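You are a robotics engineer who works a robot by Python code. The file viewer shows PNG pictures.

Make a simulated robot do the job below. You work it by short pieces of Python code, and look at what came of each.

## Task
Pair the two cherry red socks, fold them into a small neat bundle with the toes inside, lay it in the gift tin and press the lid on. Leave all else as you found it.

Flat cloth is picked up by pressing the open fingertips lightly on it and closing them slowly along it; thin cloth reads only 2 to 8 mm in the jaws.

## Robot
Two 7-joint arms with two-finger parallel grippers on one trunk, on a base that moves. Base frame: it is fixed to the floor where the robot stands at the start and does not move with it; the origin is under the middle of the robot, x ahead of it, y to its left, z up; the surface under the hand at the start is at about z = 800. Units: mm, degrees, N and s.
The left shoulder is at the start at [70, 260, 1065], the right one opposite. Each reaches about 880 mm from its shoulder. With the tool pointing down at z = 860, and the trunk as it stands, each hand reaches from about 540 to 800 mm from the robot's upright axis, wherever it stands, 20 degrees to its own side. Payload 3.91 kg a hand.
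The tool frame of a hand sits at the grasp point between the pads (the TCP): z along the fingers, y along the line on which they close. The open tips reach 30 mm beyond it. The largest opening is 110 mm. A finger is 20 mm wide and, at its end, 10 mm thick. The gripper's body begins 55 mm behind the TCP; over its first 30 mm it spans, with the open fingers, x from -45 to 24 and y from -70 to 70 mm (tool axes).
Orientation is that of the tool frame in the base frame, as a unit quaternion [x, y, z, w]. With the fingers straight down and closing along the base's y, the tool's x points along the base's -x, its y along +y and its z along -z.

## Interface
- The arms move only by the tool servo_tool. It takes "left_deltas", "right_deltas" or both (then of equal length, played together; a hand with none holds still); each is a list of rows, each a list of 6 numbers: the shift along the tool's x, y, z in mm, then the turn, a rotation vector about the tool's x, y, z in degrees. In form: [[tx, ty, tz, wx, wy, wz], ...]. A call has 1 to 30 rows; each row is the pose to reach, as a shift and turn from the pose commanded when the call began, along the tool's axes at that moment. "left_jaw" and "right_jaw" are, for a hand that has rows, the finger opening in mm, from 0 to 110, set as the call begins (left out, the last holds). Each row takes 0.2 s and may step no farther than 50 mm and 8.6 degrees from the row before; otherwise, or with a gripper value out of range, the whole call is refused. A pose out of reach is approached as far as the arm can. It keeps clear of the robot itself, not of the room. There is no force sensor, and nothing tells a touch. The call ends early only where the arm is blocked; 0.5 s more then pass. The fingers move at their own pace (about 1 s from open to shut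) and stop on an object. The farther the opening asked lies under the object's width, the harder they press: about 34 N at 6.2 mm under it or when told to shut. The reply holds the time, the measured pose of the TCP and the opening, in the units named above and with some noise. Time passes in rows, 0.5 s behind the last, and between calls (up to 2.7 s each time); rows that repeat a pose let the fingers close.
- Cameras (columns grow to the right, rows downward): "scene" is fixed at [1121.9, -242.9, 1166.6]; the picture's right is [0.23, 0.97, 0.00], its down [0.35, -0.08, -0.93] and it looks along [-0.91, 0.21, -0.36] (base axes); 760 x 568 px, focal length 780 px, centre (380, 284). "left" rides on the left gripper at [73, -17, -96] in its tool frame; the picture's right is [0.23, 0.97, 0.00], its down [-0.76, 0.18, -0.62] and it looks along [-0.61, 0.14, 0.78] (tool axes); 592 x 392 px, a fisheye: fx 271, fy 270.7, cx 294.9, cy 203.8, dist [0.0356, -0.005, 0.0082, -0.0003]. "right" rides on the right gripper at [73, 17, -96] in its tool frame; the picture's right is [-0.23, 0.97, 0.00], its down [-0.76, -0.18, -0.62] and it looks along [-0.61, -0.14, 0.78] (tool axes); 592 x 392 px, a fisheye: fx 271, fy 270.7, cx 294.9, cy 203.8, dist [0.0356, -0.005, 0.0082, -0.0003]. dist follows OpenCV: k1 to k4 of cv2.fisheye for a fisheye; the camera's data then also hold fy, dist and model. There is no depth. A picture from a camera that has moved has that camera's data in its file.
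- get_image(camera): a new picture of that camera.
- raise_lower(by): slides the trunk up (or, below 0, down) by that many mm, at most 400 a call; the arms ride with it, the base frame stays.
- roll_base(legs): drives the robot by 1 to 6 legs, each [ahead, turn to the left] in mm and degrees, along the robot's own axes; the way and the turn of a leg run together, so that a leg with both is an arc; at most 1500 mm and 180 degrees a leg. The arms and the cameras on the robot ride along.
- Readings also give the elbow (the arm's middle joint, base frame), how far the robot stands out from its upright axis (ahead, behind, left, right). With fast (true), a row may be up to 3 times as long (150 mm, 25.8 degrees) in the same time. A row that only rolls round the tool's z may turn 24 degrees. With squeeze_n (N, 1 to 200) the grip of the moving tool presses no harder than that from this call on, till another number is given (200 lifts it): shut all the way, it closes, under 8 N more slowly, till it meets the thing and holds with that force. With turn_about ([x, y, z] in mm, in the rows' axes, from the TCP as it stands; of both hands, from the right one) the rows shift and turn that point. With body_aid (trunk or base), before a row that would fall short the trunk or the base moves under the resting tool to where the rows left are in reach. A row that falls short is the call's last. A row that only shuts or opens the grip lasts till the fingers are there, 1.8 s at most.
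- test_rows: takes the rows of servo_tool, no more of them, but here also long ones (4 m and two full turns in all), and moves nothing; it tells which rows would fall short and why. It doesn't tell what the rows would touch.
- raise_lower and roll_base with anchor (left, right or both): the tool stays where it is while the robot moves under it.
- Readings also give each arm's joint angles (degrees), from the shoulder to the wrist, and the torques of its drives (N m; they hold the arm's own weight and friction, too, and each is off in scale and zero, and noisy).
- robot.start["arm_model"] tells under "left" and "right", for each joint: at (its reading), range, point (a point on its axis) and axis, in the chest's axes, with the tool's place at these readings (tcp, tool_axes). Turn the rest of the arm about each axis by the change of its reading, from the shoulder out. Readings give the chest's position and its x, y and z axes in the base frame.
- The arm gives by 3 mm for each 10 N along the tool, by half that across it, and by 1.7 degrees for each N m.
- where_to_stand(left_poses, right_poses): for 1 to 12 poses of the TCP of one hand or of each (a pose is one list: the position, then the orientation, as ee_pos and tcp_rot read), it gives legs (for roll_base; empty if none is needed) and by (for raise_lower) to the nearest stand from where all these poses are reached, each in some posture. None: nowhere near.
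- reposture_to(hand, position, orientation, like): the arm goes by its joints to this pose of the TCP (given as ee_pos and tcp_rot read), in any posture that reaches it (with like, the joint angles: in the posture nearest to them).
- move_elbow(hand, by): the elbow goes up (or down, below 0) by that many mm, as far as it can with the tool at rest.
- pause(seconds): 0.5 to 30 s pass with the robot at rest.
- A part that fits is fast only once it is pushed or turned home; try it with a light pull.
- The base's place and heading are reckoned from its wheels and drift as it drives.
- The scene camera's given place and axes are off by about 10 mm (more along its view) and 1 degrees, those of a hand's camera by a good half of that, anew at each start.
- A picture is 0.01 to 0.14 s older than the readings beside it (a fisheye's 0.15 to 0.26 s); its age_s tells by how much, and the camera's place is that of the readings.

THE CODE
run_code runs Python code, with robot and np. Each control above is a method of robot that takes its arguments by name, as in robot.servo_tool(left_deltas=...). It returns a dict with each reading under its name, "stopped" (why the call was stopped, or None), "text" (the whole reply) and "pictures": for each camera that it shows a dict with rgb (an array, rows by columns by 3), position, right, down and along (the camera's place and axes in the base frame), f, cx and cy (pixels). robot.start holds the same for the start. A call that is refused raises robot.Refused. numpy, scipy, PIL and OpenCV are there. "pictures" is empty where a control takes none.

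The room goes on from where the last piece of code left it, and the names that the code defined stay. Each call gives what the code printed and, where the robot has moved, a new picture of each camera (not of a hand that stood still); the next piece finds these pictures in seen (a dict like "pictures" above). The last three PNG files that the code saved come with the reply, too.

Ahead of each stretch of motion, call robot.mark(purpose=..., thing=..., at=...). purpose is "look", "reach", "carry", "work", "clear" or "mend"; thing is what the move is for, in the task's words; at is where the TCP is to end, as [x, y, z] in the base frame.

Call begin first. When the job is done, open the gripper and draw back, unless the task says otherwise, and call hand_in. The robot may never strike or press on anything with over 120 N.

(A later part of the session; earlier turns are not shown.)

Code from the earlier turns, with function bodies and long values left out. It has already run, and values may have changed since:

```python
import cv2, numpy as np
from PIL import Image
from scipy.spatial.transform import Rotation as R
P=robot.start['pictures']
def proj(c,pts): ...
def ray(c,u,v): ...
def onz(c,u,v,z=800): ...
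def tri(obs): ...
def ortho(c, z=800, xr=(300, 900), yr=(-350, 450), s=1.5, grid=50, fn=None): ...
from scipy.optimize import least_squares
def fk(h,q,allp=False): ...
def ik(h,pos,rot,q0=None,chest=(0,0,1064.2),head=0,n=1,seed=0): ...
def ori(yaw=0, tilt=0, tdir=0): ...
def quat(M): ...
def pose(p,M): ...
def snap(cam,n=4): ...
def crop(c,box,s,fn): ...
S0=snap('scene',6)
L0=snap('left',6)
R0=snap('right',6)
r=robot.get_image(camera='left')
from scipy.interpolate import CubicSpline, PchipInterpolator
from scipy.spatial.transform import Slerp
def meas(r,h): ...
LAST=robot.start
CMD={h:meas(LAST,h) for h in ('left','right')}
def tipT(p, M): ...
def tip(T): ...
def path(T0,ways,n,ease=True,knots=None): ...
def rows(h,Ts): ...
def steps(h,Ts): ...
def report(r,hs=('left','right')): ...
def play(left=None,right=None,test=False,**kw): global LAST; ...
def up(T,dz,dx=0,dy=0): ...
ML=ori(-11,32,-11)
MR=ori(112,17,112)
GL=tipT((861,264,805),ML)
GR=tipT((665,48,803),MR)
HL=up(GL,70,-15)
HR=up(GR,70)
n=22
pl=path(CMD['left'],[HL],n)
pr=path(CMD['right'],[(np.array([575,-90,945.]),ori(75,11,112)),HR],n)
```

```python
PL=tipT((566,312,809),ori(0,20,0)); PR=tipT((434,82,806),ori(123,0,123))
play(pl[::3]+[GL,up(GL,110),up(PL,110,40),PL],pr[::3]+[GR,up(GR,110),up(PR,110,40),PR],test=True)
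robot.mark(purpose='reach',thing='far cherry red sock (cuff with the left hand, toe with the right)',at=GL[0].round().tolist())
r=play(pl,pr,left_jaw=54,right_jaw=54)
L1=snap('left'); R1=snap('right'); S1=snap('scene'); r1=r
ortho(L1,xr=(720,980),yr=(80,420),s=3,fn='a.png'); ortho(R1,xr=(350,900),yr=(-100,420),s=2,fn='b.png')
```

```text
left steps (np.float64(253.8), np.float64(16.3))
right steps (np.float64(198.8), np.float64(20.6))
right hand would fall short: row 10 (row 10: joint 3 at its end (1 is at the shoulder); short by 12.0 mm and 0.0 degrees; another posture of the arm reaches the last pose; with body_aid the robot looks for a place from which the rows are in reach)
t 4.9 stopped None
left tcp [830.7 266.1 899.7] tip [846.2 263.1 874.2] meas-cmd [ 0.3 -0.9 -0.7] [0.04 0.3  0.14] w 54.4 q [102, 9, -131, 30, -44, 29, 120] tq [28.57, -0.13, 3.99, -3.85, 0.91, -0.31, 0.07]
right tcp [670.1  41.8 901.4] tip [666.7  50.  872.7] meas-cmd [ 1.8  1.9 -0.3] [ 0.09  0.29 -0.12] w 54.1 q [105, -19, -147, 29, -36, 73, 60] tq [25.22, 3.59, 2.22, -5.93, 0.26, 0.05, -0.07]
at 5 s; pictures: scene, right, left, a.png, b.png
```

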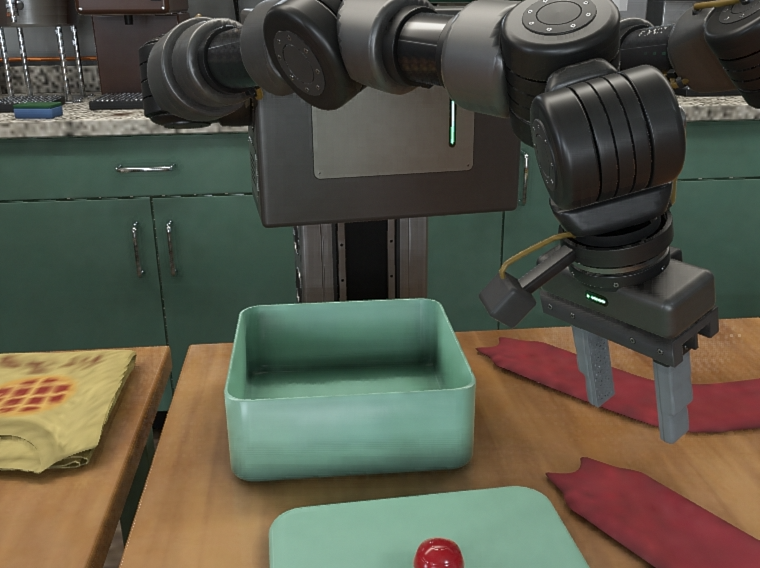

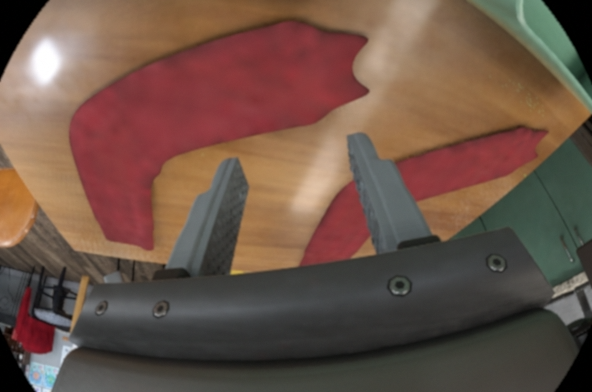

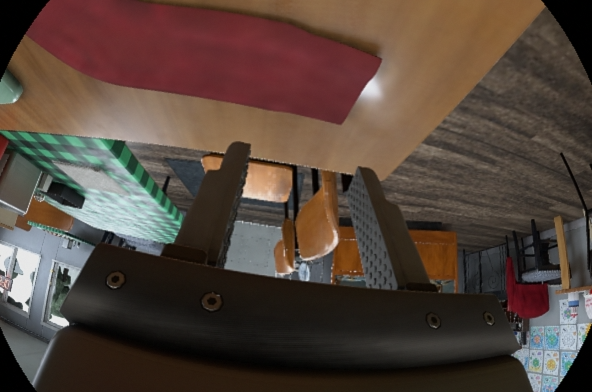

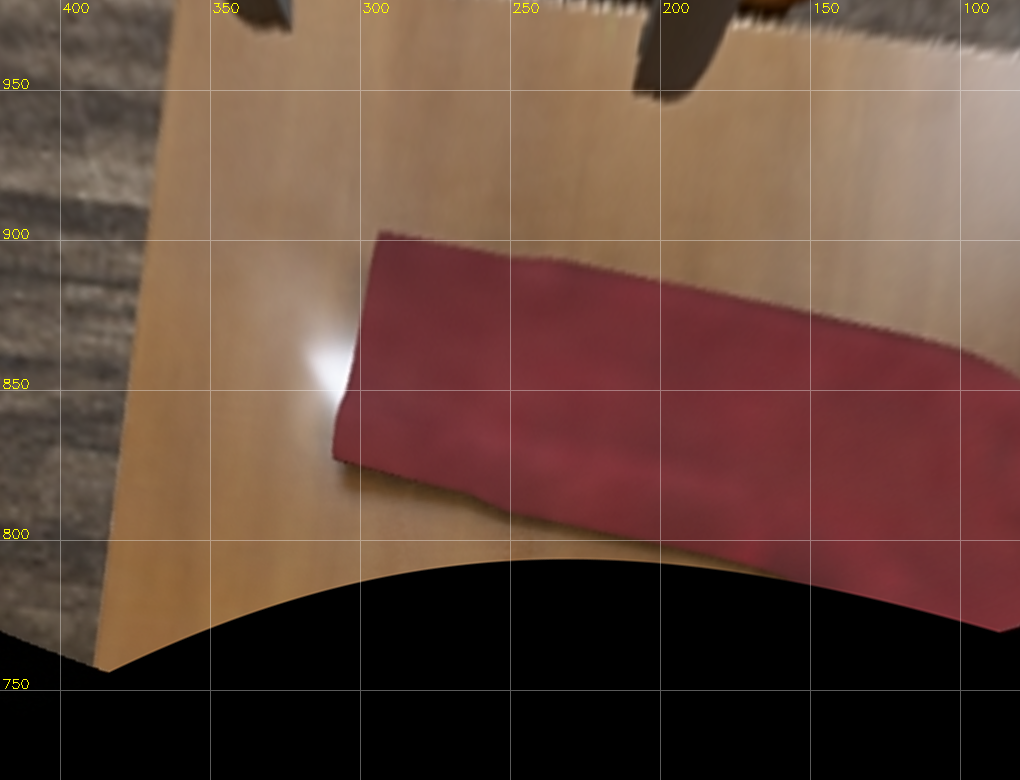

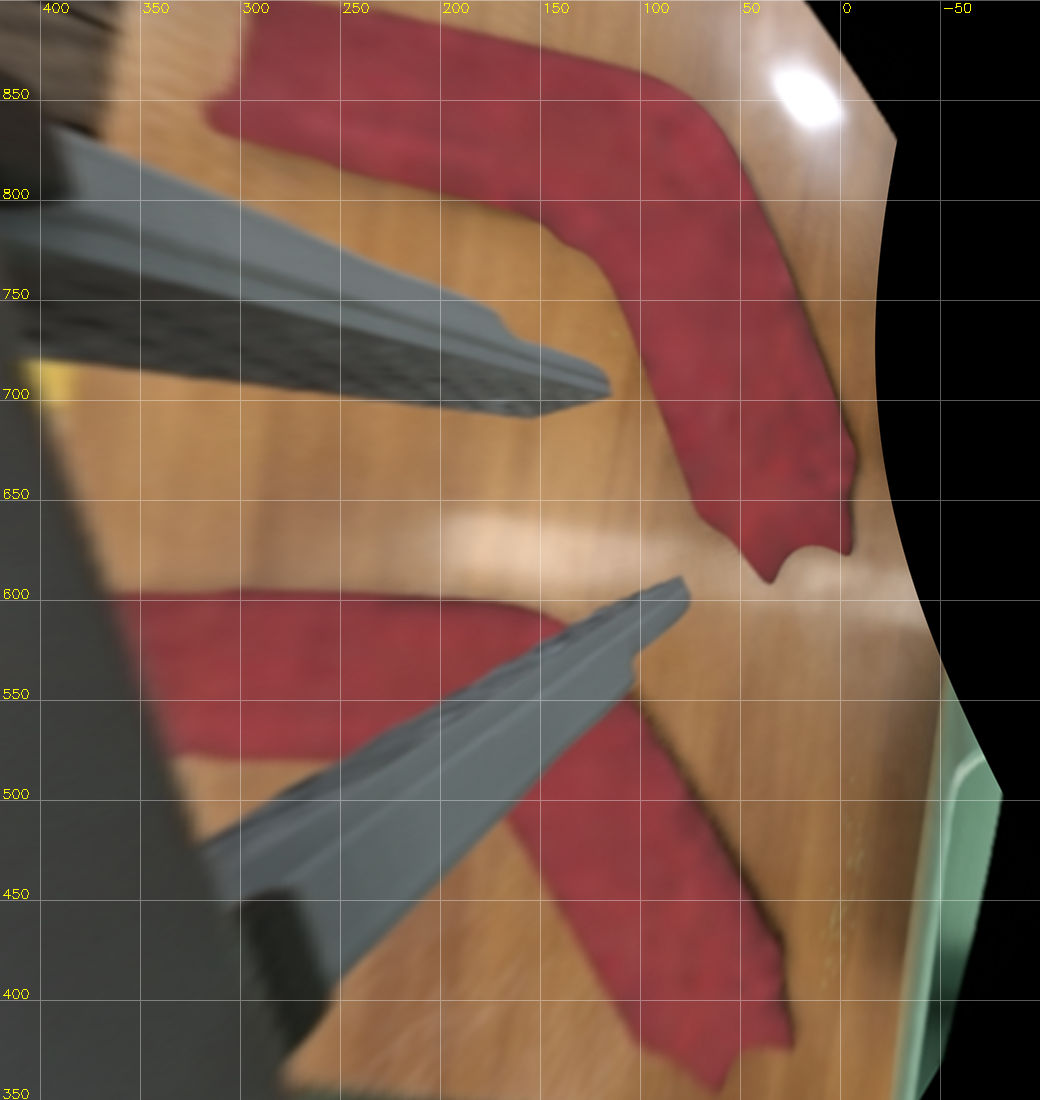

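```python
def fingers(T,w):
    out=[]
    for s in (-1,1):
        for x in (-10,10):
            for y in (w/2,w/2+10):
                out.append(T[0]+T[1]@np.array([x,s*y,30]))
    return np.array(out)
def cropm(c,box,s,pts=None,lines=None,ticks=True):
    im=np.array(Image.fromarray(c['rgb']).crop(box).resize(((box[2]-box[0])*s,(box[3]-box[1])*s),Image.BICUBIC))
    if pts is not None:
        for u,v in proj(c,pts):
            cv2.circle(im,(int(round((u-box[0]+.5)*s)),int(round((v-box[1]+.5)*s))),3,(255,255,0),-1)
    if lines is not None:
        for ln in lines:
            uv=((proj(c,ln)-np.array(box[:2])+.5)*s).round().astype(np.int32); cv2.polylines(im,[uv],False,(0,255,255),1)
    if ticks:
        for u in range(-(-box[0]//20)*20,box[2],20):
            x=int((u-box[0]+.5)*s); cv2.line(im,(x,0),(x,8),(255,255,255),1); cv2.putText(im,str(u),(x+2,18),0,.4,(255,255,255),1)
        for v in range(-(-box[1]//20)*20,box[3],20):
            y=int((v-box[1]+.5)*s); cv2.line(im,(0,y),(8,y),(255,255,255),1); cv2.putText(im,str(v),(10,y+4),0,.4,(255,255,255),1)
    return im
def sv(im,fn): Image.fromarray(im).save(fn)
TL1=meas(r1,'left'); TR1=meas(r1,'right'); TL0=meas(robot.start,'left'); TR0=meas(robot.start,'right')
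sv(np.vstack([cropm(L1,(160,110,440,210),5,fingers(TL1,54.4)),cropm(L0,(160,110,440,210),5,fingers(TL0,110))]),'a.png')
sv(np.vstack([cropm(R1,(160,110,440,210),5,fingers(TR1,54.1)),cropm(R0,(160,110,440,210),5,fingers(TR0,110))]),'b.png')
F0=np.r_[fingers(TL0,110),fingers(TR0,110)]
sv(np.vstack([cropm(S1,(560,370,760,460),6,fingers(TR1,54.1)),cropm(S0,(560,150,760,210),6,F0),cropm(S0,(0,230,200,290),6,F0)]),'c.png')
```

```text
at 5 s; pictures: a.png, b.png, c.png
```

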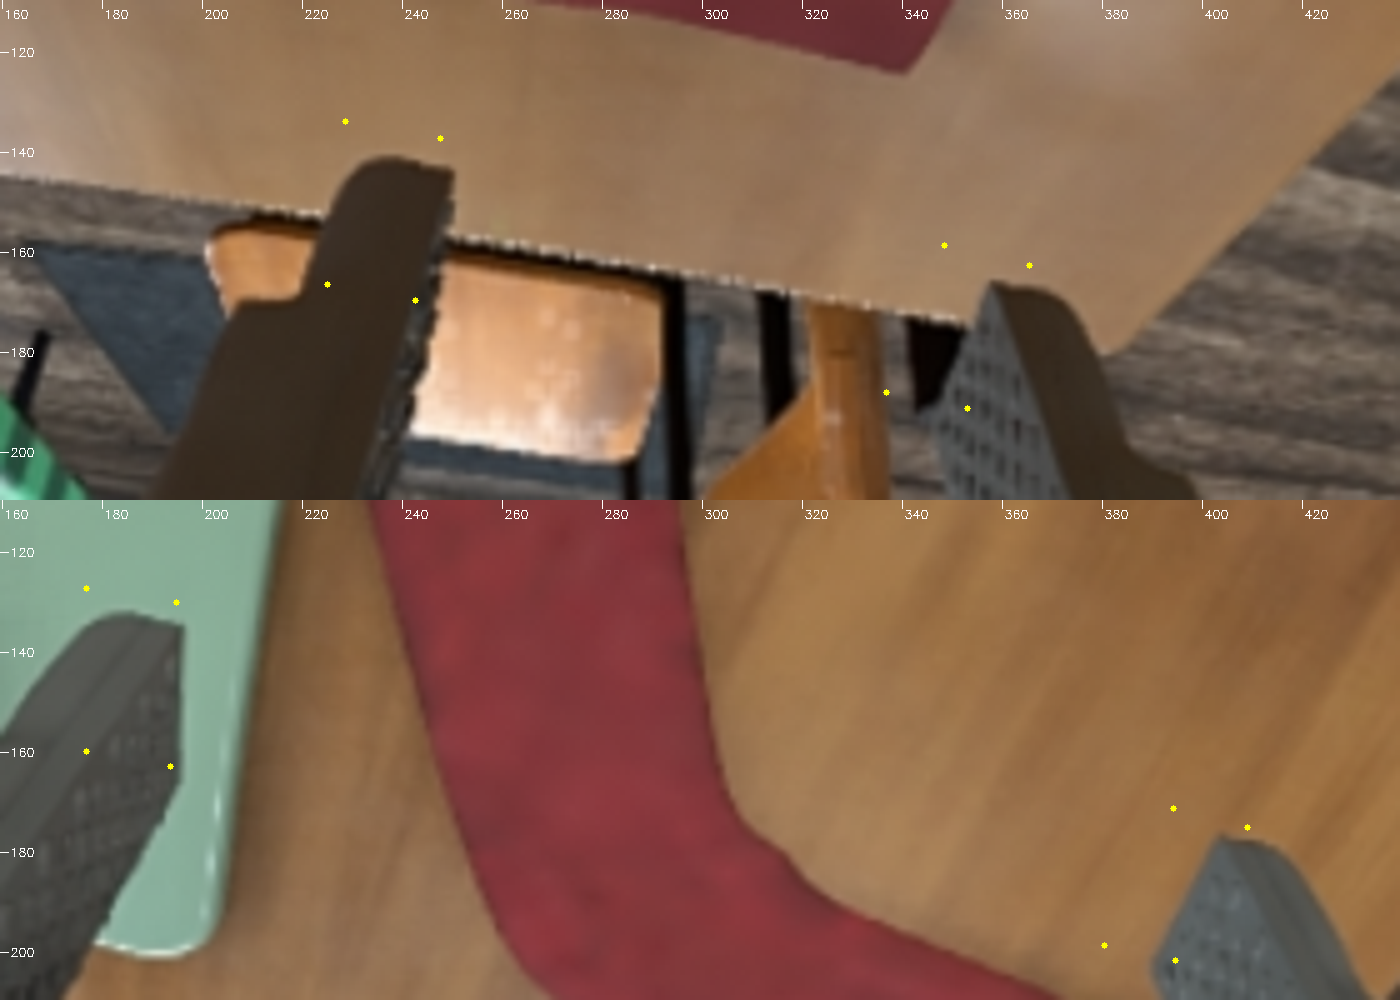

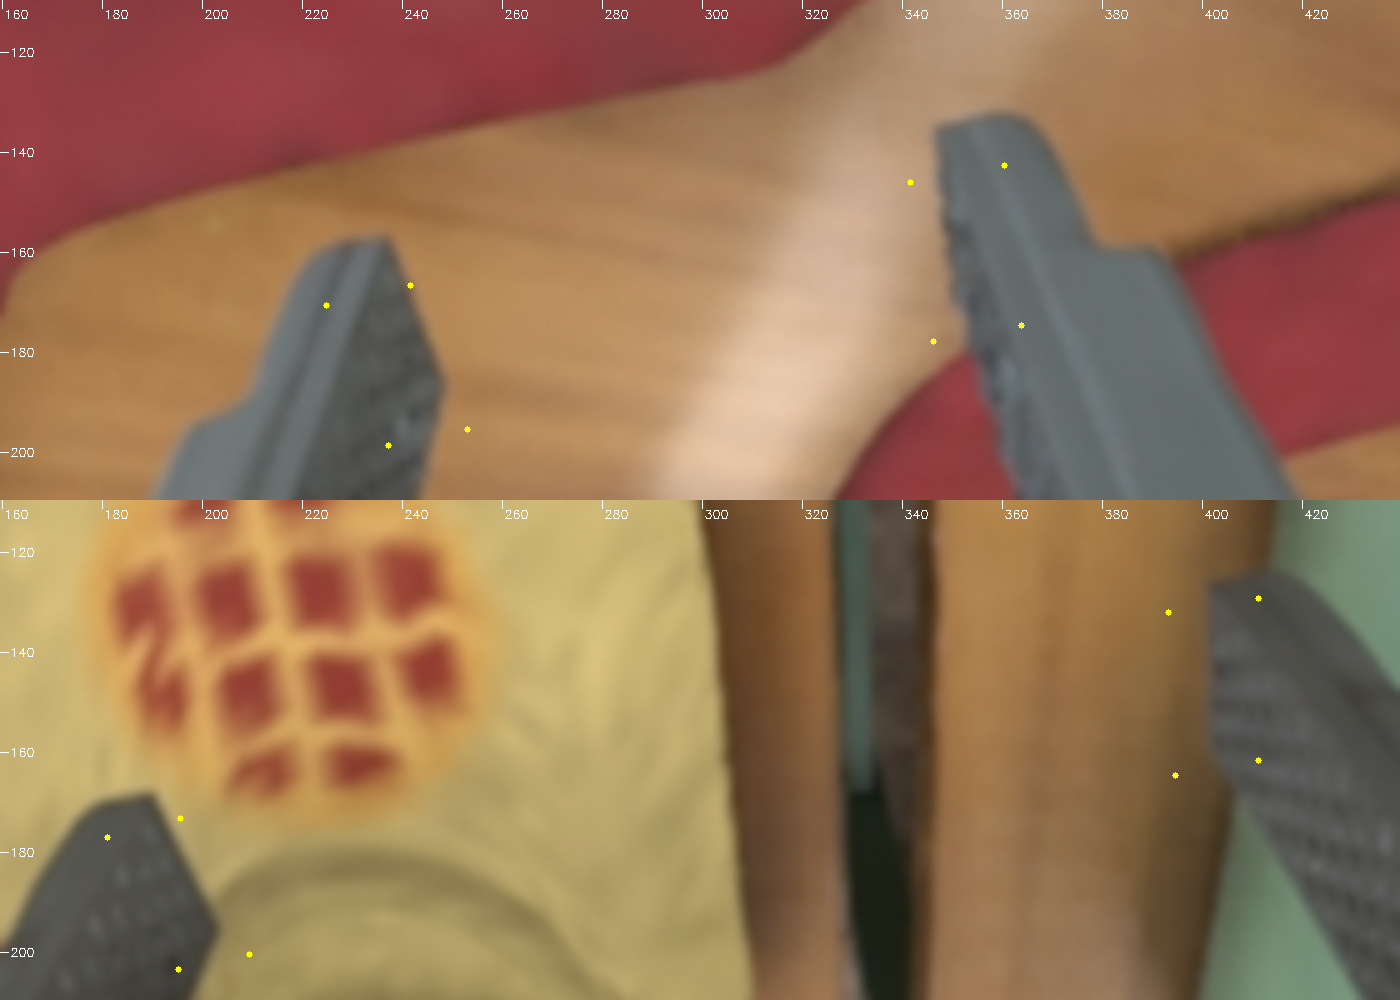

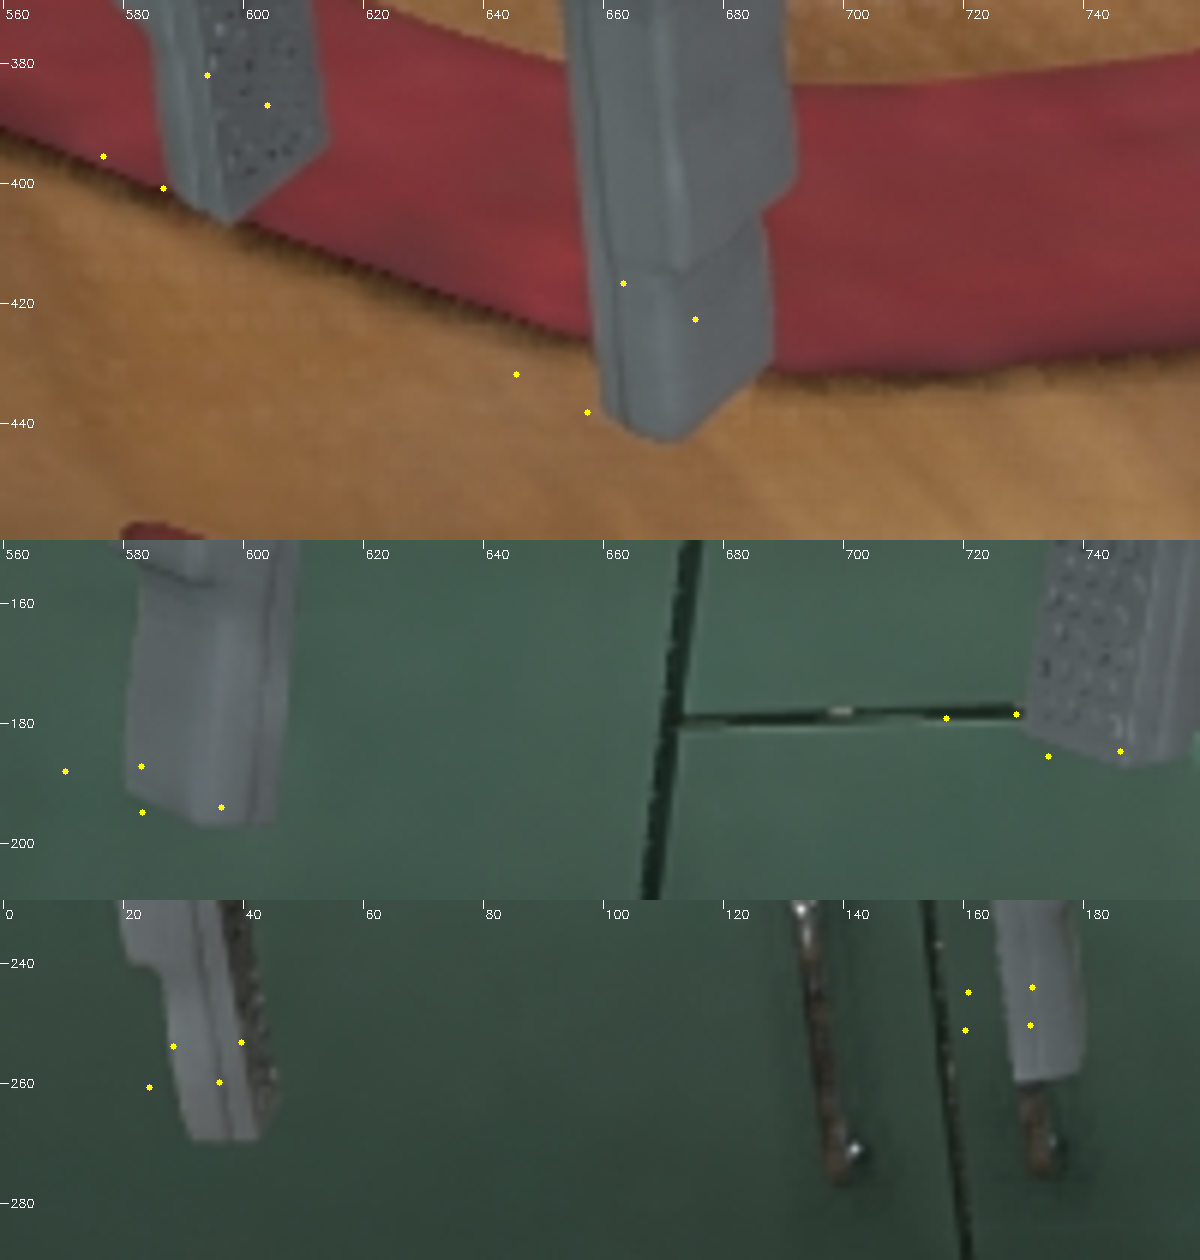

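```python
from scipy.spatial import cKDTree
def redscore(rgb):
    f=rgb.astype(float); return (f[...,0]-2*f[...,1]+f[...,2])/(f.sum(-1)+10)
def contours(c,th=0.17,minlen=300):
    s=cv2.resize(redscore(c['rgb']).astype(np.float32),None,fx=4,fy=4,interpolation=cv2.INTER_CUBIC)
    m=(s>th).astype(np.uint8)
    cs,_=cv2.findContours(m,cv2.RETR_EXTERNAL,cv2.CHAIN_APPROX_NONE)
    return [(k[:,0,:]+.5)/4-.5 for k in cs if len(k)>minlen]
def rays(c,uv):
    uv=np.asarray(uv,float); u,v=uv[:,0],uv[:,1]
    if c.get('model')=='fisheye':
        a=(u-c['cx'])/c['f']; b=(v-c['cy'])/c['fy']; td=np.hypot(a,b); k=c['dist']; th=td.copy()
        for _ in range(12): th=td/(1+k[0]*th**2+k[1]*th**4+k[2]*th**6+k[3]*th**8)
        s=np.sin(th)/np.maximum(td,1e-9); d=np.stack([a*s,b*s,np.cos(th)],1)
    else: d=np.stack([(u-c['cx'])/c['f'],(v-c['cy'])/c['f'],np.ones_like(u)],1)
    return d@np.array([c['right'],c['down'],c['along']])
def onzs(c,uv,z):
    d=rays(c,uv); p=np.array(c['position']); return p+d*((z-p[2])/d[:,2])[:,None]
def corr(c,e):
    A=np.array([c['right'],c['down'],c['along']]).T
    U,_,Vt=np.linalg.svd(A); A=U@Vt
    B=A@R.from_rotvec(np.radians(e[3:6])).as_matrix()
    d=dict(c); d['position']=np.array(c['position'])+A@e[:3]; d['right'],d['down'],d['along']=B.T; return d
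def fp(T,w,s,x): return T[0]+T[1]@np.array([x,s*w/2,30])
FO=[('left',L1,fp(TL1,54.4,-1,10),(250.3,143.5)),('left',L1,fp(TL1,54.4,1,10),(358.1,165.7)),
('left',L0,fp(TL0,110,-1,10),(196.5,134.7)),('left',L0,fp(TL0,110,-1,-10),(195.9,166.1)),('left',L0,fp(TL0,110,1,10),(403.9,176.1)),('left',L0,fp(TL0,110,1,-10),(389.9,201.9)),
('right',R1,fp(TR1,54.1,-1,10),(237.3,156.5)),('right',R1,fp(TR1,54.1,-1,-10),(248.7,185.7)),('right',R1,fp(TR1,54.1,1,10),(346.3,134.9)),
('right',R0,fp(TR0,110,-1,10),(190.1,167.9)),('right',R0,fp(TR0,110,-1,-10),(203.5,194.9)),('right',R0,fp(TR0,110,1,10),(401.3,125.7)),('right',R0,fp(TR0,110,1,-10),(401.7,159.9)),
('scene',S1,fp(TR1,54.1,1,10),(597.5,407.3)),('scene',S1,fp(TR1,54.1,1,-10),(614.3,394.2)),('scene',S1,fp(TR1,54.1,-1,10),(660,437.8)),
('scene',S0,fp(TL0,110,-1,-10),(605.5,196.7)),('scene',S0,fp(TL0,110,1,10),(730,181.7)),('scene',S0,fp(TL0,110,1,-10),(747.3,187.5)),
('scene',S0,fp(TR0,110,-1,-10),(43,269.5)),('scene',S0,fp(TR0,110,-1,10),(46.7,262.5)),('scene',S0,fp(TR0,110,1,-10),(168.7,259.7))]
def sockpts(c,step=6):
    out=[]
    H,W=c['rgb'].shape[:2]
    for k in contours(c):
        ks=np.stack([np.convolve(np.r_[k[-4:,i],k[:,i],k[:4,i]],np.ones(9)/9,'valid') for i in (0,1)],1)
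        p=onzs(c,ks,803); m=p.mean(0)
        if not(300<m[0]<900 and 0<m[1]<400): continue
        ok=(ks[:,0]>3)&(ks[:,0]<W-4)&(ks[:,1]>3)&(ks[:,1]<H-4)
        out.append(ks[ok][::step])
    return np.vstack(out)
V=[('left',L0),('left',L1),('right',R1),('scene',S0)]
CP=[sockpts(c) for _,c in V]; CD=[sockpts(c,1) for _,c in V]
IX={'left':0,'right':6,'scene':12}
def cal(x,n,c): return corr(c,x[IX[n]:IX[n]+6])
x=np.zeros(19); x[18]=803
def res_f(x):
    r=[(proj(cal(x,n,c),p)-uv)/0.8 for n,c,p,uv in FO]
    return np.r_[np.ravel(r),x[0:3]/4,x[3:6]/.6,x[6:9]/4,x[9:12]/.6,x[12:15]/10,x[15:18]/1,(x[18]-803)/5]
x=least_squares(res_f,x).x; print(x.round(2)); print(res_f(x).round(1))
for it in range(8):
    W=[onzs(cal(x,n,c),k,x[18])[:,:2] for (n,c),k in zip(V,CD)]
    prs=[]
    for i in range(len(V)):
        for j in range(len(V)):
            if i==j: continue
            a=onzs(cal(x,*V[i]),CP[i],x[18])[:,:2]; d,ix=cKDTree(W[j]).query(a)
            ix=np.clip(ix,4,len(W[j])-5); t=W[j][ix+4]-W[j][ix-4]; tl=np.linalg.norm(t,axis=1)
            ok=(d<(8 if it<3 else 4))&(tl<10)&(tl>0); nn=np.stack([-t[:,1],t[:,0]],1)/np.maximum(tl,1e-6)[:,None]
            if ok.sum()>10: prs.append((i,j,CP[i][ok],CD[j][ix[ok]],nn[ok]))
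    def res(x):
        cs=[cal(x,n,c) for n,c in V]
        r=[((onzs(cs[i],a,x[18])-onzs(cs[j],b,x[18]))[:,:2]*nn).sum(1)/5 for i,j,a,b,nn in prs]
        return np.r_[res_f(x),np.concatenate(r)]
    o=least_squares(res,x,loss='soft_l1'); x=o.x
print(x.round(2)); print(res_f(x).round(1)); print('rms',np.sqrt(np.mean(res(x)[63:]**2))*5, len(res(x)))
CAL=x.copy()
def C(n,c): return cal(CAL,n,c)
im=np.zeros((1200,1000,3),np.uint8)
for (n,c),k,col in zip(V,CD,[(255,0,0),(0,255,0),(0,160,255),(255,255,0)]):
    for p in onzs(C(n,c),k,CAL[18]): cv2.circle(im,(int((420-p[1])*2),int((930-p[0])*2)),0,col,-1)
sv(im,'a.png')
```

```text
[-2.12e+00 -4.94e+00  5.38e+00 -5.40e-01 -5.50e-01  2.10e-01 -4.30e-01
  1.31e+00  9.93e+00 -5.30e-01  2.30e-01 -9.00e-01  3.00e+00  4.18e+00
  6.37e+00  8.60e-01 -8.40e-01  3.70e-01  8.03e+02]
[ 2.  -2.2 -1.3 -2.8  0.  -0.3 -0.2  2.7  0.1  0.2 -0.8  2.7  1.   1.8
  1.7  4.4 -0.8  3.1 -1.2 -4.1  0.1 -1.2 -0.4 -2.7 -0.4 -1.5  1.1  0.3
  2.2 -0.8 -1.4  1.2  0.5  0.2 -1.1 -0.3 -0.9 -0.1  0.4 -0.5  0.6 -0.1
 -1.6 -0.1 -0.5 -1.2  1.3 -0.9 -0.9  0.4 -0.1  0.3  2.5 -0.9  0.4 -1.5
  0.3  0.4  0.6  0.9 -0.8  0.4  0. ]
[-2.0800e+00 -5.1900e+00  5.5900e+00 -3.8000e-01 -5.2000e-01 -1.4000e-01
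 -6.6000e-01  4.2900e+00  8.0700e+00  3.2000e-01  2.1000e-01 -3.6000e-01
 -8.6000e-01  2.7300e+00  6.3200e+00  7.4000e-01 -5.4000e-01  4.7000e-01
  8.0358e+02]
[ 2.1 -1.  -1.2 -0.9  0.1  0.3 -0.3  3.4  0.2  2.5 -1.   4.9  2.3  0.9
  2.9  3.3 -2.   1.2  1.  -4.3  2.  -1.7 -3.1 -5.  -2.3 -4.2  2.2 -0.
  3.1 -1.2 -0.   0.8  1.8  0.5 -0.8 -0.4 -0.5 -0.2 -0.4  0.2 -0.4  0.6
 -2.   0.3 -0.5 -1.3  1.4 -0.6 -0.9 -0.2 -0.2  1.1  2.   0.5  0.4 -0.6
 -0.1  0.3  0.6  0.7 -0.5  0.5  0.1]
rms 0.83085518014707 3998
at 5 s; pictures: a.png
```

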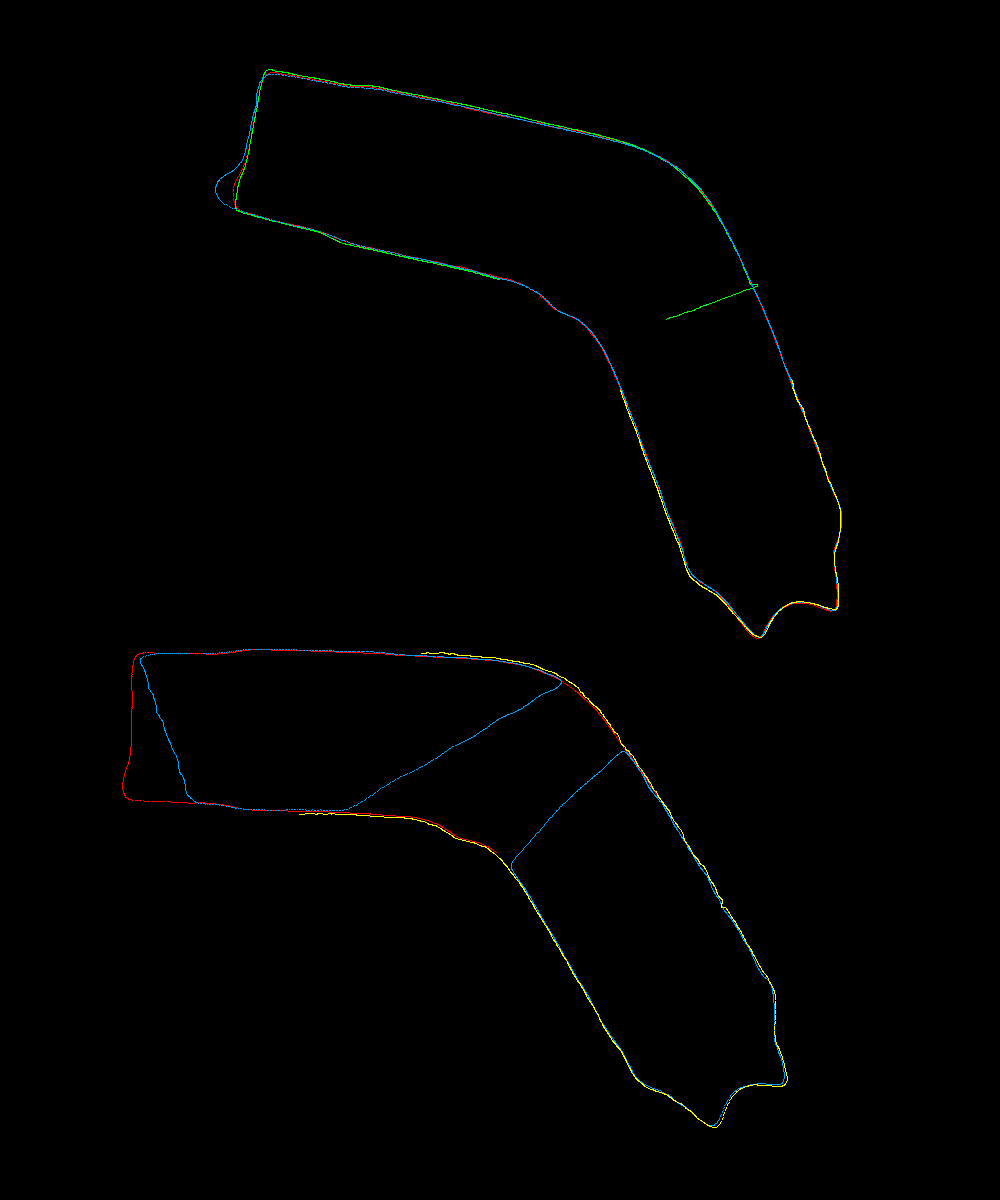

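```python
W=[onzs(C(n,c),k,CAL[18])[:,:2] for (n,c),k in zip(V,CD)]
isB=lambda p:p[:,0]>608
OB=W[0][isB(W[0])]
OA=np.vstack([W[0][~isB(W[0])],W[3][~isB(W[3])]])
def rig(p,a): return R.from_euler('z',a[2],degrees=True).as_matrix()[:2,:2].dot((p-[760,130]).T).T+a[:2]
tA=cKDTree(OA)
o=least_squares(lambda a:tA.query(rig(OB[::4],a))[0],[495,175,11],loss='soft_l1'); BA=o.x; print(BA,np.mean(o.fun))
gB_L=np.array([850.5,247.5]); gB_R=np.array([670,41.])
print('on A',rig(gB_L[None],BA),rig(gB_R[None],BA))
OUT=rig(OB,BA)
for h in ('left','right'): CMD[h]=meas(r1,h)
def edgeT(xy,z,M,bias=0.6):
    # pose at which the lowest edge of the fingertips is at height z
    xt=M[:,0]*(-np.sign(M[2,0]) if abs(M[2,0])>1e-6 else 0)
    return tipT(np.r_[xy[0]-10*bias*xt[0],xy[1]-10*bias*xt[1],z-10*xt[2]],M)
ML=ori(-11.5,32,-11.5); MR=ori(111,17,111)
GL=edgeT(gB_L,802,ML); GR=edgeT(gB_R,802,MR)
print(tip(GL),tip(GR))
pl=path(CMD['left'],[up(GL,8),GL],10,knots=[.72,1]); pr=path(CMD['right'],[up(GR,8),GR],10,knots=[.72,1])
play(pl,pr,test=True)
robot.mark(purpose='reach',thing='far cherry red sock',at=GL[0].round().tolist())
r=play(pl,pr)
```

```text
[497.68003761 176.07164309   9.71142964] 0.7548389616418385
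on A [[567.06255191 307.15393293]] [[423.98280698  73.16528665]]
[855.48613968 246.48555842 807.29919264] [667.94374615  46.35672441 804.92371705]
left steps (np.float64(14.0), np.float64(0.1))
right steps (np.float64(13.3), np.float64(0.2))
every row is in reach
t 7.1 stopped None
left tcp [839.8 249.6 833.4] tip [855.5 246.3 808. ] meas-cmd [-0.1 -0.1  0.7] [-0.12 -0.2  -0.23] w 54.4 q [93, 5, -133, 21, -38, 30, 121] tq [27.71, -0.31, 2.9, -3.71, 0.77, -0.15, -0.01]
right tcp [670.5  35.9 834.8] tip [667.5  44.1 806.1] meas-cmd [-0.6 -2.3  1.2] [-0.07 -0.34 -0.13] w 54.1 q [100, -18, -145, 30, -37, 65, 58] tq [24.58, 2.61, 2.27, -5.31, 0.22, 0.08, -0.05]
at 7 s; pictures: scene, right, left
```

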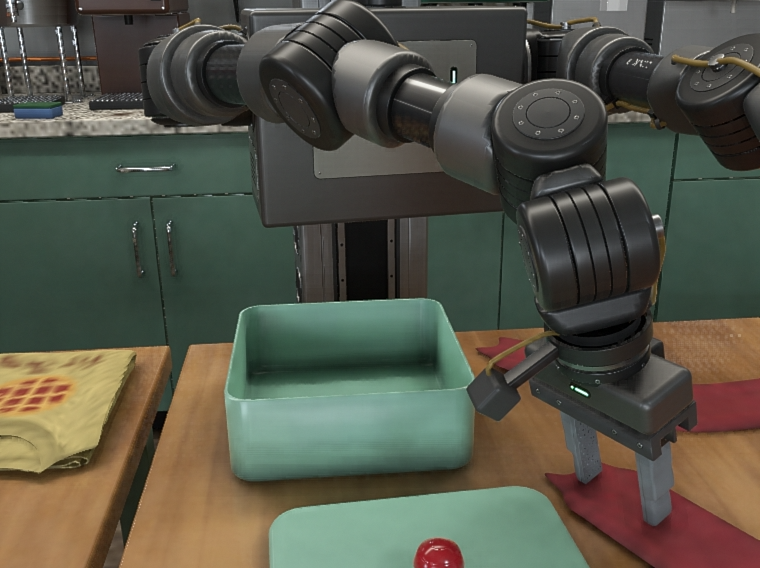

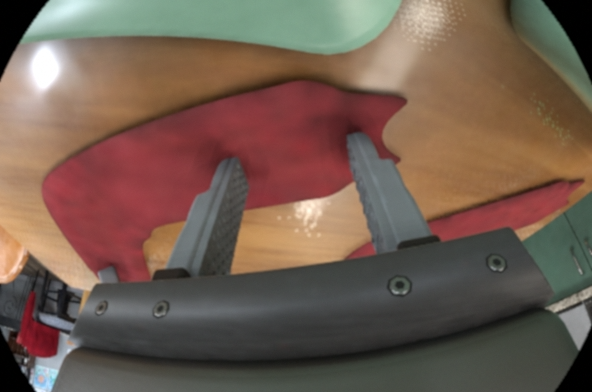

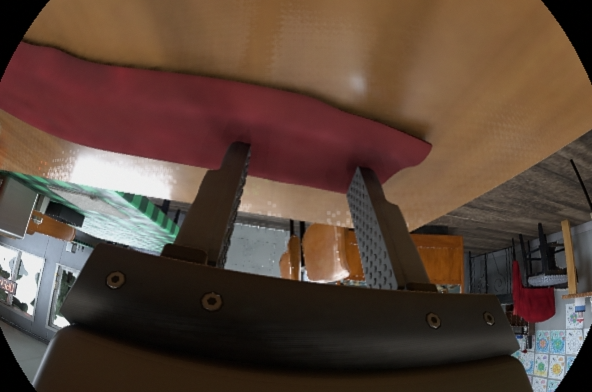

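```python
robot.mark(purpose='reach',thing='far cherry red sock',at=up(GL,-1.5)[0].round().tolist())
r=play([up(GL,-1.5)],[up(GR,-1.5)])
print(r['chest position'])
```

```text
t 7.7 stopped None
left tcp [839.8 249.6 833. ] tip [855.6 246.3 807.7] meas-cmd [-0.1 -0.1  1.8] [-0.18 -0.44 -0.12] w 54.0 q [93, 5, -134, 20, -38, 30, 121] tq [25.84, -0.99, 2.37, -3.99, 0.63, -0.04, 0.05]
right tcp [669.9  35.9 833.2] tip [666.9  44.1 804.5] meas-cmd [-1.2 -2.3  1.1] [-0.07 -0.34 -0.13] w 54.1 q [100, -18, -145, 30, -37, 64, 58] tq [23.27, 2.11, 2.07, -4.4, 0.1, 0.14, -0.04]
[-1.2, -0.8, 1064.3]
at 8 s; pictures: scene
```

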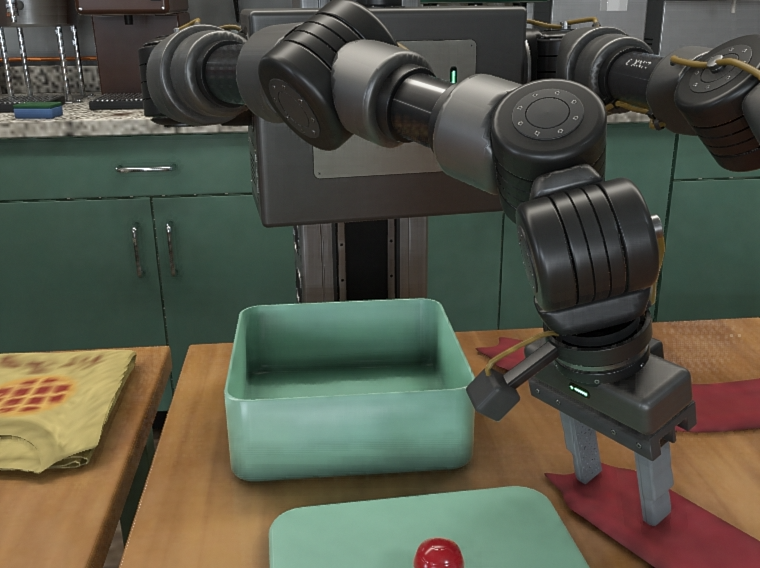

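```python
def shift(T,d): return (T[0]+np.array(d,float),T[1])
dL=-ML[:,1]*22; dR=-MR[:,1]*22
print(dL,dR)
GL2=shift(GL,dL+[0,0,-2]); GR2=shift(GR,dR+[0,0,-2.7])
pl=[shift(GL,dL*f+[0,0,-2]) for f in (0.05,.2,.4,.6,.8,1,1,1)]
pr=[shift(GR,dR*f+[0,0,-2.7]) for f in (0.05,.2,.4,.6,.8,1,1,1)]
t=play(pl,pr,test=True)
if 'every row' in t['text']:
    robot.mark(purpose='work',thing='far cherry red sock (pinch cuff and toe)',at=GL2[0].round().tolist())
    r=play(pl,pr,left_jaw=0,right_jaw=0,squeeze_n=7)
```

```text
[-4.38609456e+00 -2.15583435e+01  1.50372079e-16] [2.05387694e+01 7.88409489e+00 2.17548987e-16]
left steps (np.float64(4.4), np.float64(0.0))
right steps (np.float64(4.4), np.float64(0.0))
right hand would fall short: row 3, 4, 5, 6, 7, 8 (row 3: joint 3 at its end (1 is at the shoulder); short by 7.0 mm and 0.0 degrees; another posture of the arm reaches the last pose; with body_aid the robot looks for a place from which the rows are in reach)
at 8 s; pictures: scene
```

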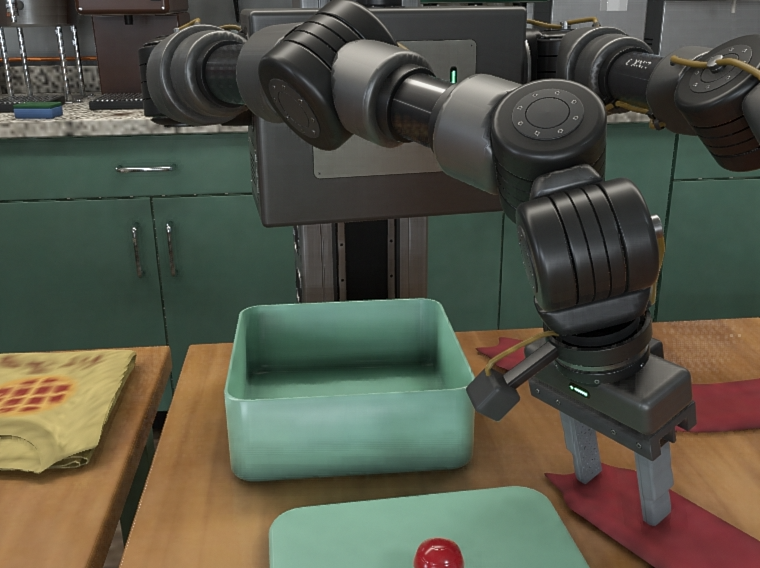

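```python
dd=dL-dR
pl=[shift(GL,dd*f+[0,0,-2]) for f in (0.05,.2,.4,.6,.8,1,1,1)]
pr=[shift(GR,[0,0,-2.7]) for f in range(8)]
t=play(pl,pr,test=True)
if 'every row' in t['text']:
    robot.mark(purpose='work',thing='far cherry red sock (pinch cuff and toe)',at=pl[-1][0].round().tolist())
    r=play(pl,pr,left_jaw=0,right_jaw=0,squeeze_n=7)
```

```text
left steps (np.float64(7.7), np.float64(0.0))
right steps (np.float64(1.2), np.float64(0.0))
every row is in reach
t 11.4 stopped None
left tcp [814.7 220.3 833.8] tip [830.4 217.2 808.4] meas-cmd [-0.3  0.1  3.1] [ 0.2  -0.37 -0.14] w 3.8 q [97, 11, -122, 41, -43, 13, 122] tq [25.28, -1.03, 4.81, -2.55, 0.7, 0.08, 0.0]
right tcp [669.9  36.3 833.1] tip [667.1  44.4 804.4] meas-cmd [-1.2 -1.9  2.2] [-0.11 -0.59 -0.16] w 4.2 q [100, -18, -145, 30, -37, 64, 58] tq [21.98, 2.25, 1.93, -4.16, 0.05, -0.11, -0.07]
at 12 s; pictures: scene, right, left
```

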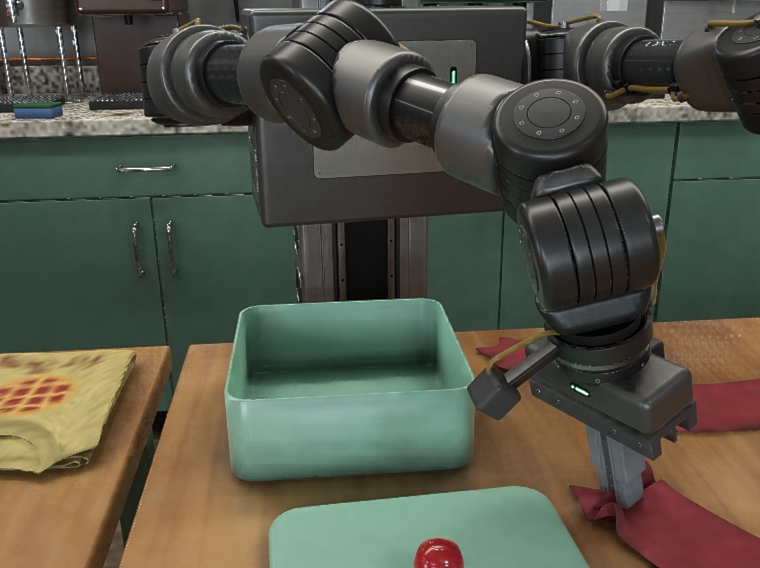

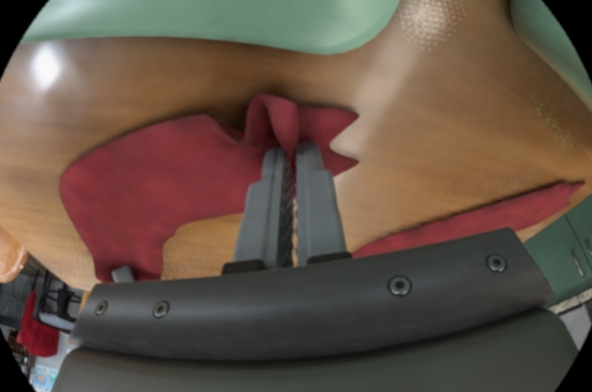

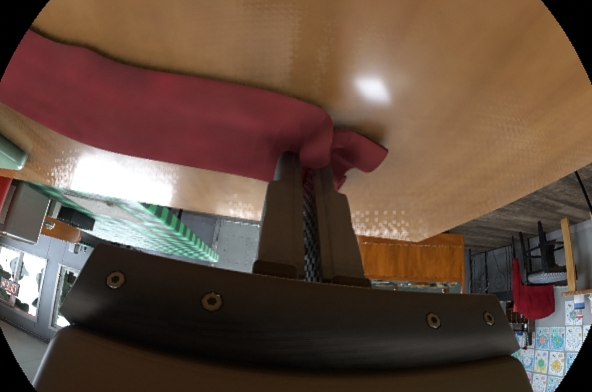

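```python
ML2=ori(-1.8,25,-1.8); MR2=ori(120.7,4,120.7)
aL=np.array([566.3,285.]); aR=np.array([443,84.4]); nrm=np.array([0.852,-0.524])
hL=edgeT(aL+85*nrm,925,ML2); hR=edgeT(aR+85*nrm,925,MR2)
def mixM(A,B,f): return Slerp([0,1],R.from_matrix([A,B]))(f).as_matrix()
def mixT(A,B,f,dz=0): return (A[0]*(1-f)+B[0]*f+[0,0,dz],mixM(A[1],B[1],f))
pl=path(CMD['left'],[mixT(CMD['left'],hL,.35,48),hL],15,knots=[.5,1]); pr=path(CMD['right'],[mixT(CMD['right'],hR,.35,48),hR],15,knots=[.5,1])
t=play(pl+[edgeT(aL,806,ML2)],pr+[edgeT(aR,806,MR2)],test=True)
if 'every row' in t['text']:
    robot.mark(purpose='carry',thing='far cherry red sock onto the near one',at=hL[0].round().tolist())
    r=play(pl,pr,squeeze_n=15)
```

```text
left steps (np.float64(146.3), np.float64(1.4))
right steps (np.float64(146.3), np.float64(1.9))
every row is in reach
t 16.0 stopped None
left tcp [632.2 242.5 955.8] tip [645.2 242.1 928.8] meas-cmd [ 0.7  1.8 -0.6] [-0.06 -0.65 -0.09] w 3.9 q [119, 31, -112, 97, -69, 1, 154] tq [21.65, -3.15, 8.03, -2.19, 0.42, -0.39, 0.03]
right tcp [513.8  42.6 955.3] tip [512.7  44.3 925.4] meas-cmd [ 0.4 -0.6 -0.3] [-0.14  0.04  0.07] w 3.9 q [127, -8, -120, 83, -54, 43, 65] tq [19.42, 6.32, 5.22, -4.78, 0.09, 0.05, -0.05]
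at 16 s; pictures: scene, right, left
```

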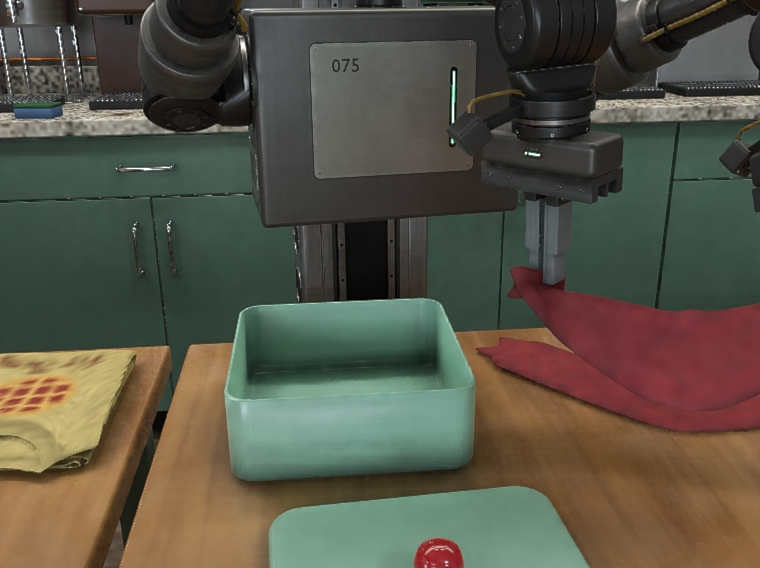

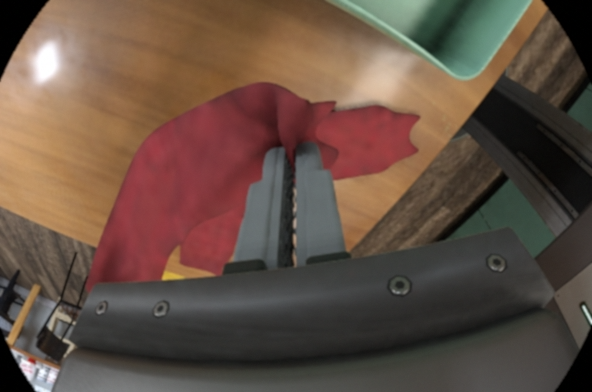

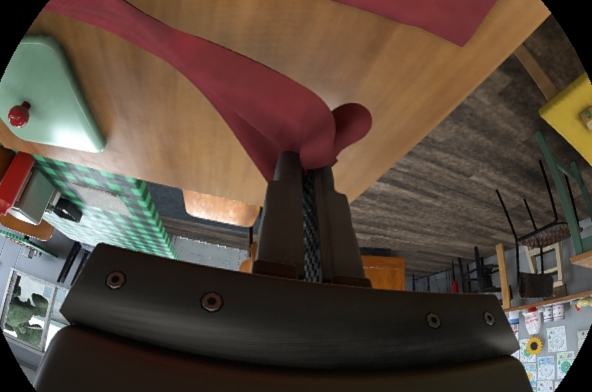

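```python
r2=r
S2=C('scene',snap('scene')); R2=C('right',snap('right')); L2=C('left',snap('left'))
O3=np.c_[OUT,np.full(len(OUT),803.5)]
sv(cropm(S2,(460,230,760,460),4,lines=[O3]),'a.png')
sv(cropm(R2,(60,40,460,300),3,lines=[O3]),'b.png')
sv(cropm(L2,(20,0,520,240),3,lines=[O3]),'c.png')
# lower edge: intersect scene rays with the vertical planes near the chord
for u,v in [(690,411),(620,385),(750,400),(690,310)]:
    d=ray(S2,u,v); p=S2['position']
    print((u,v),[ (p+d*((aR@nrm+off-p[:2]@nrm)/(d[:2]@nrm))).round() for off in (70,85,100)])
```

```text
(690, 411) [array([574., 163., 810.]), array([586., 154., 817.]), array([598., 145., 825.])]
(620, 385) [array([541., 110., 826.]), array([554., 102., 834.]), array([567.,  95., 841.])]
(750, 400) [array([598., 203., 829.]), array([610., 193., 836.]), array([621., 183., 843.])]
(690, 310) [array([568., 153., 906.]), array([580., 145., 912.]), array([592., 136., 918.])]
at 16 s; pictures: a.png, b.png, c.png
```

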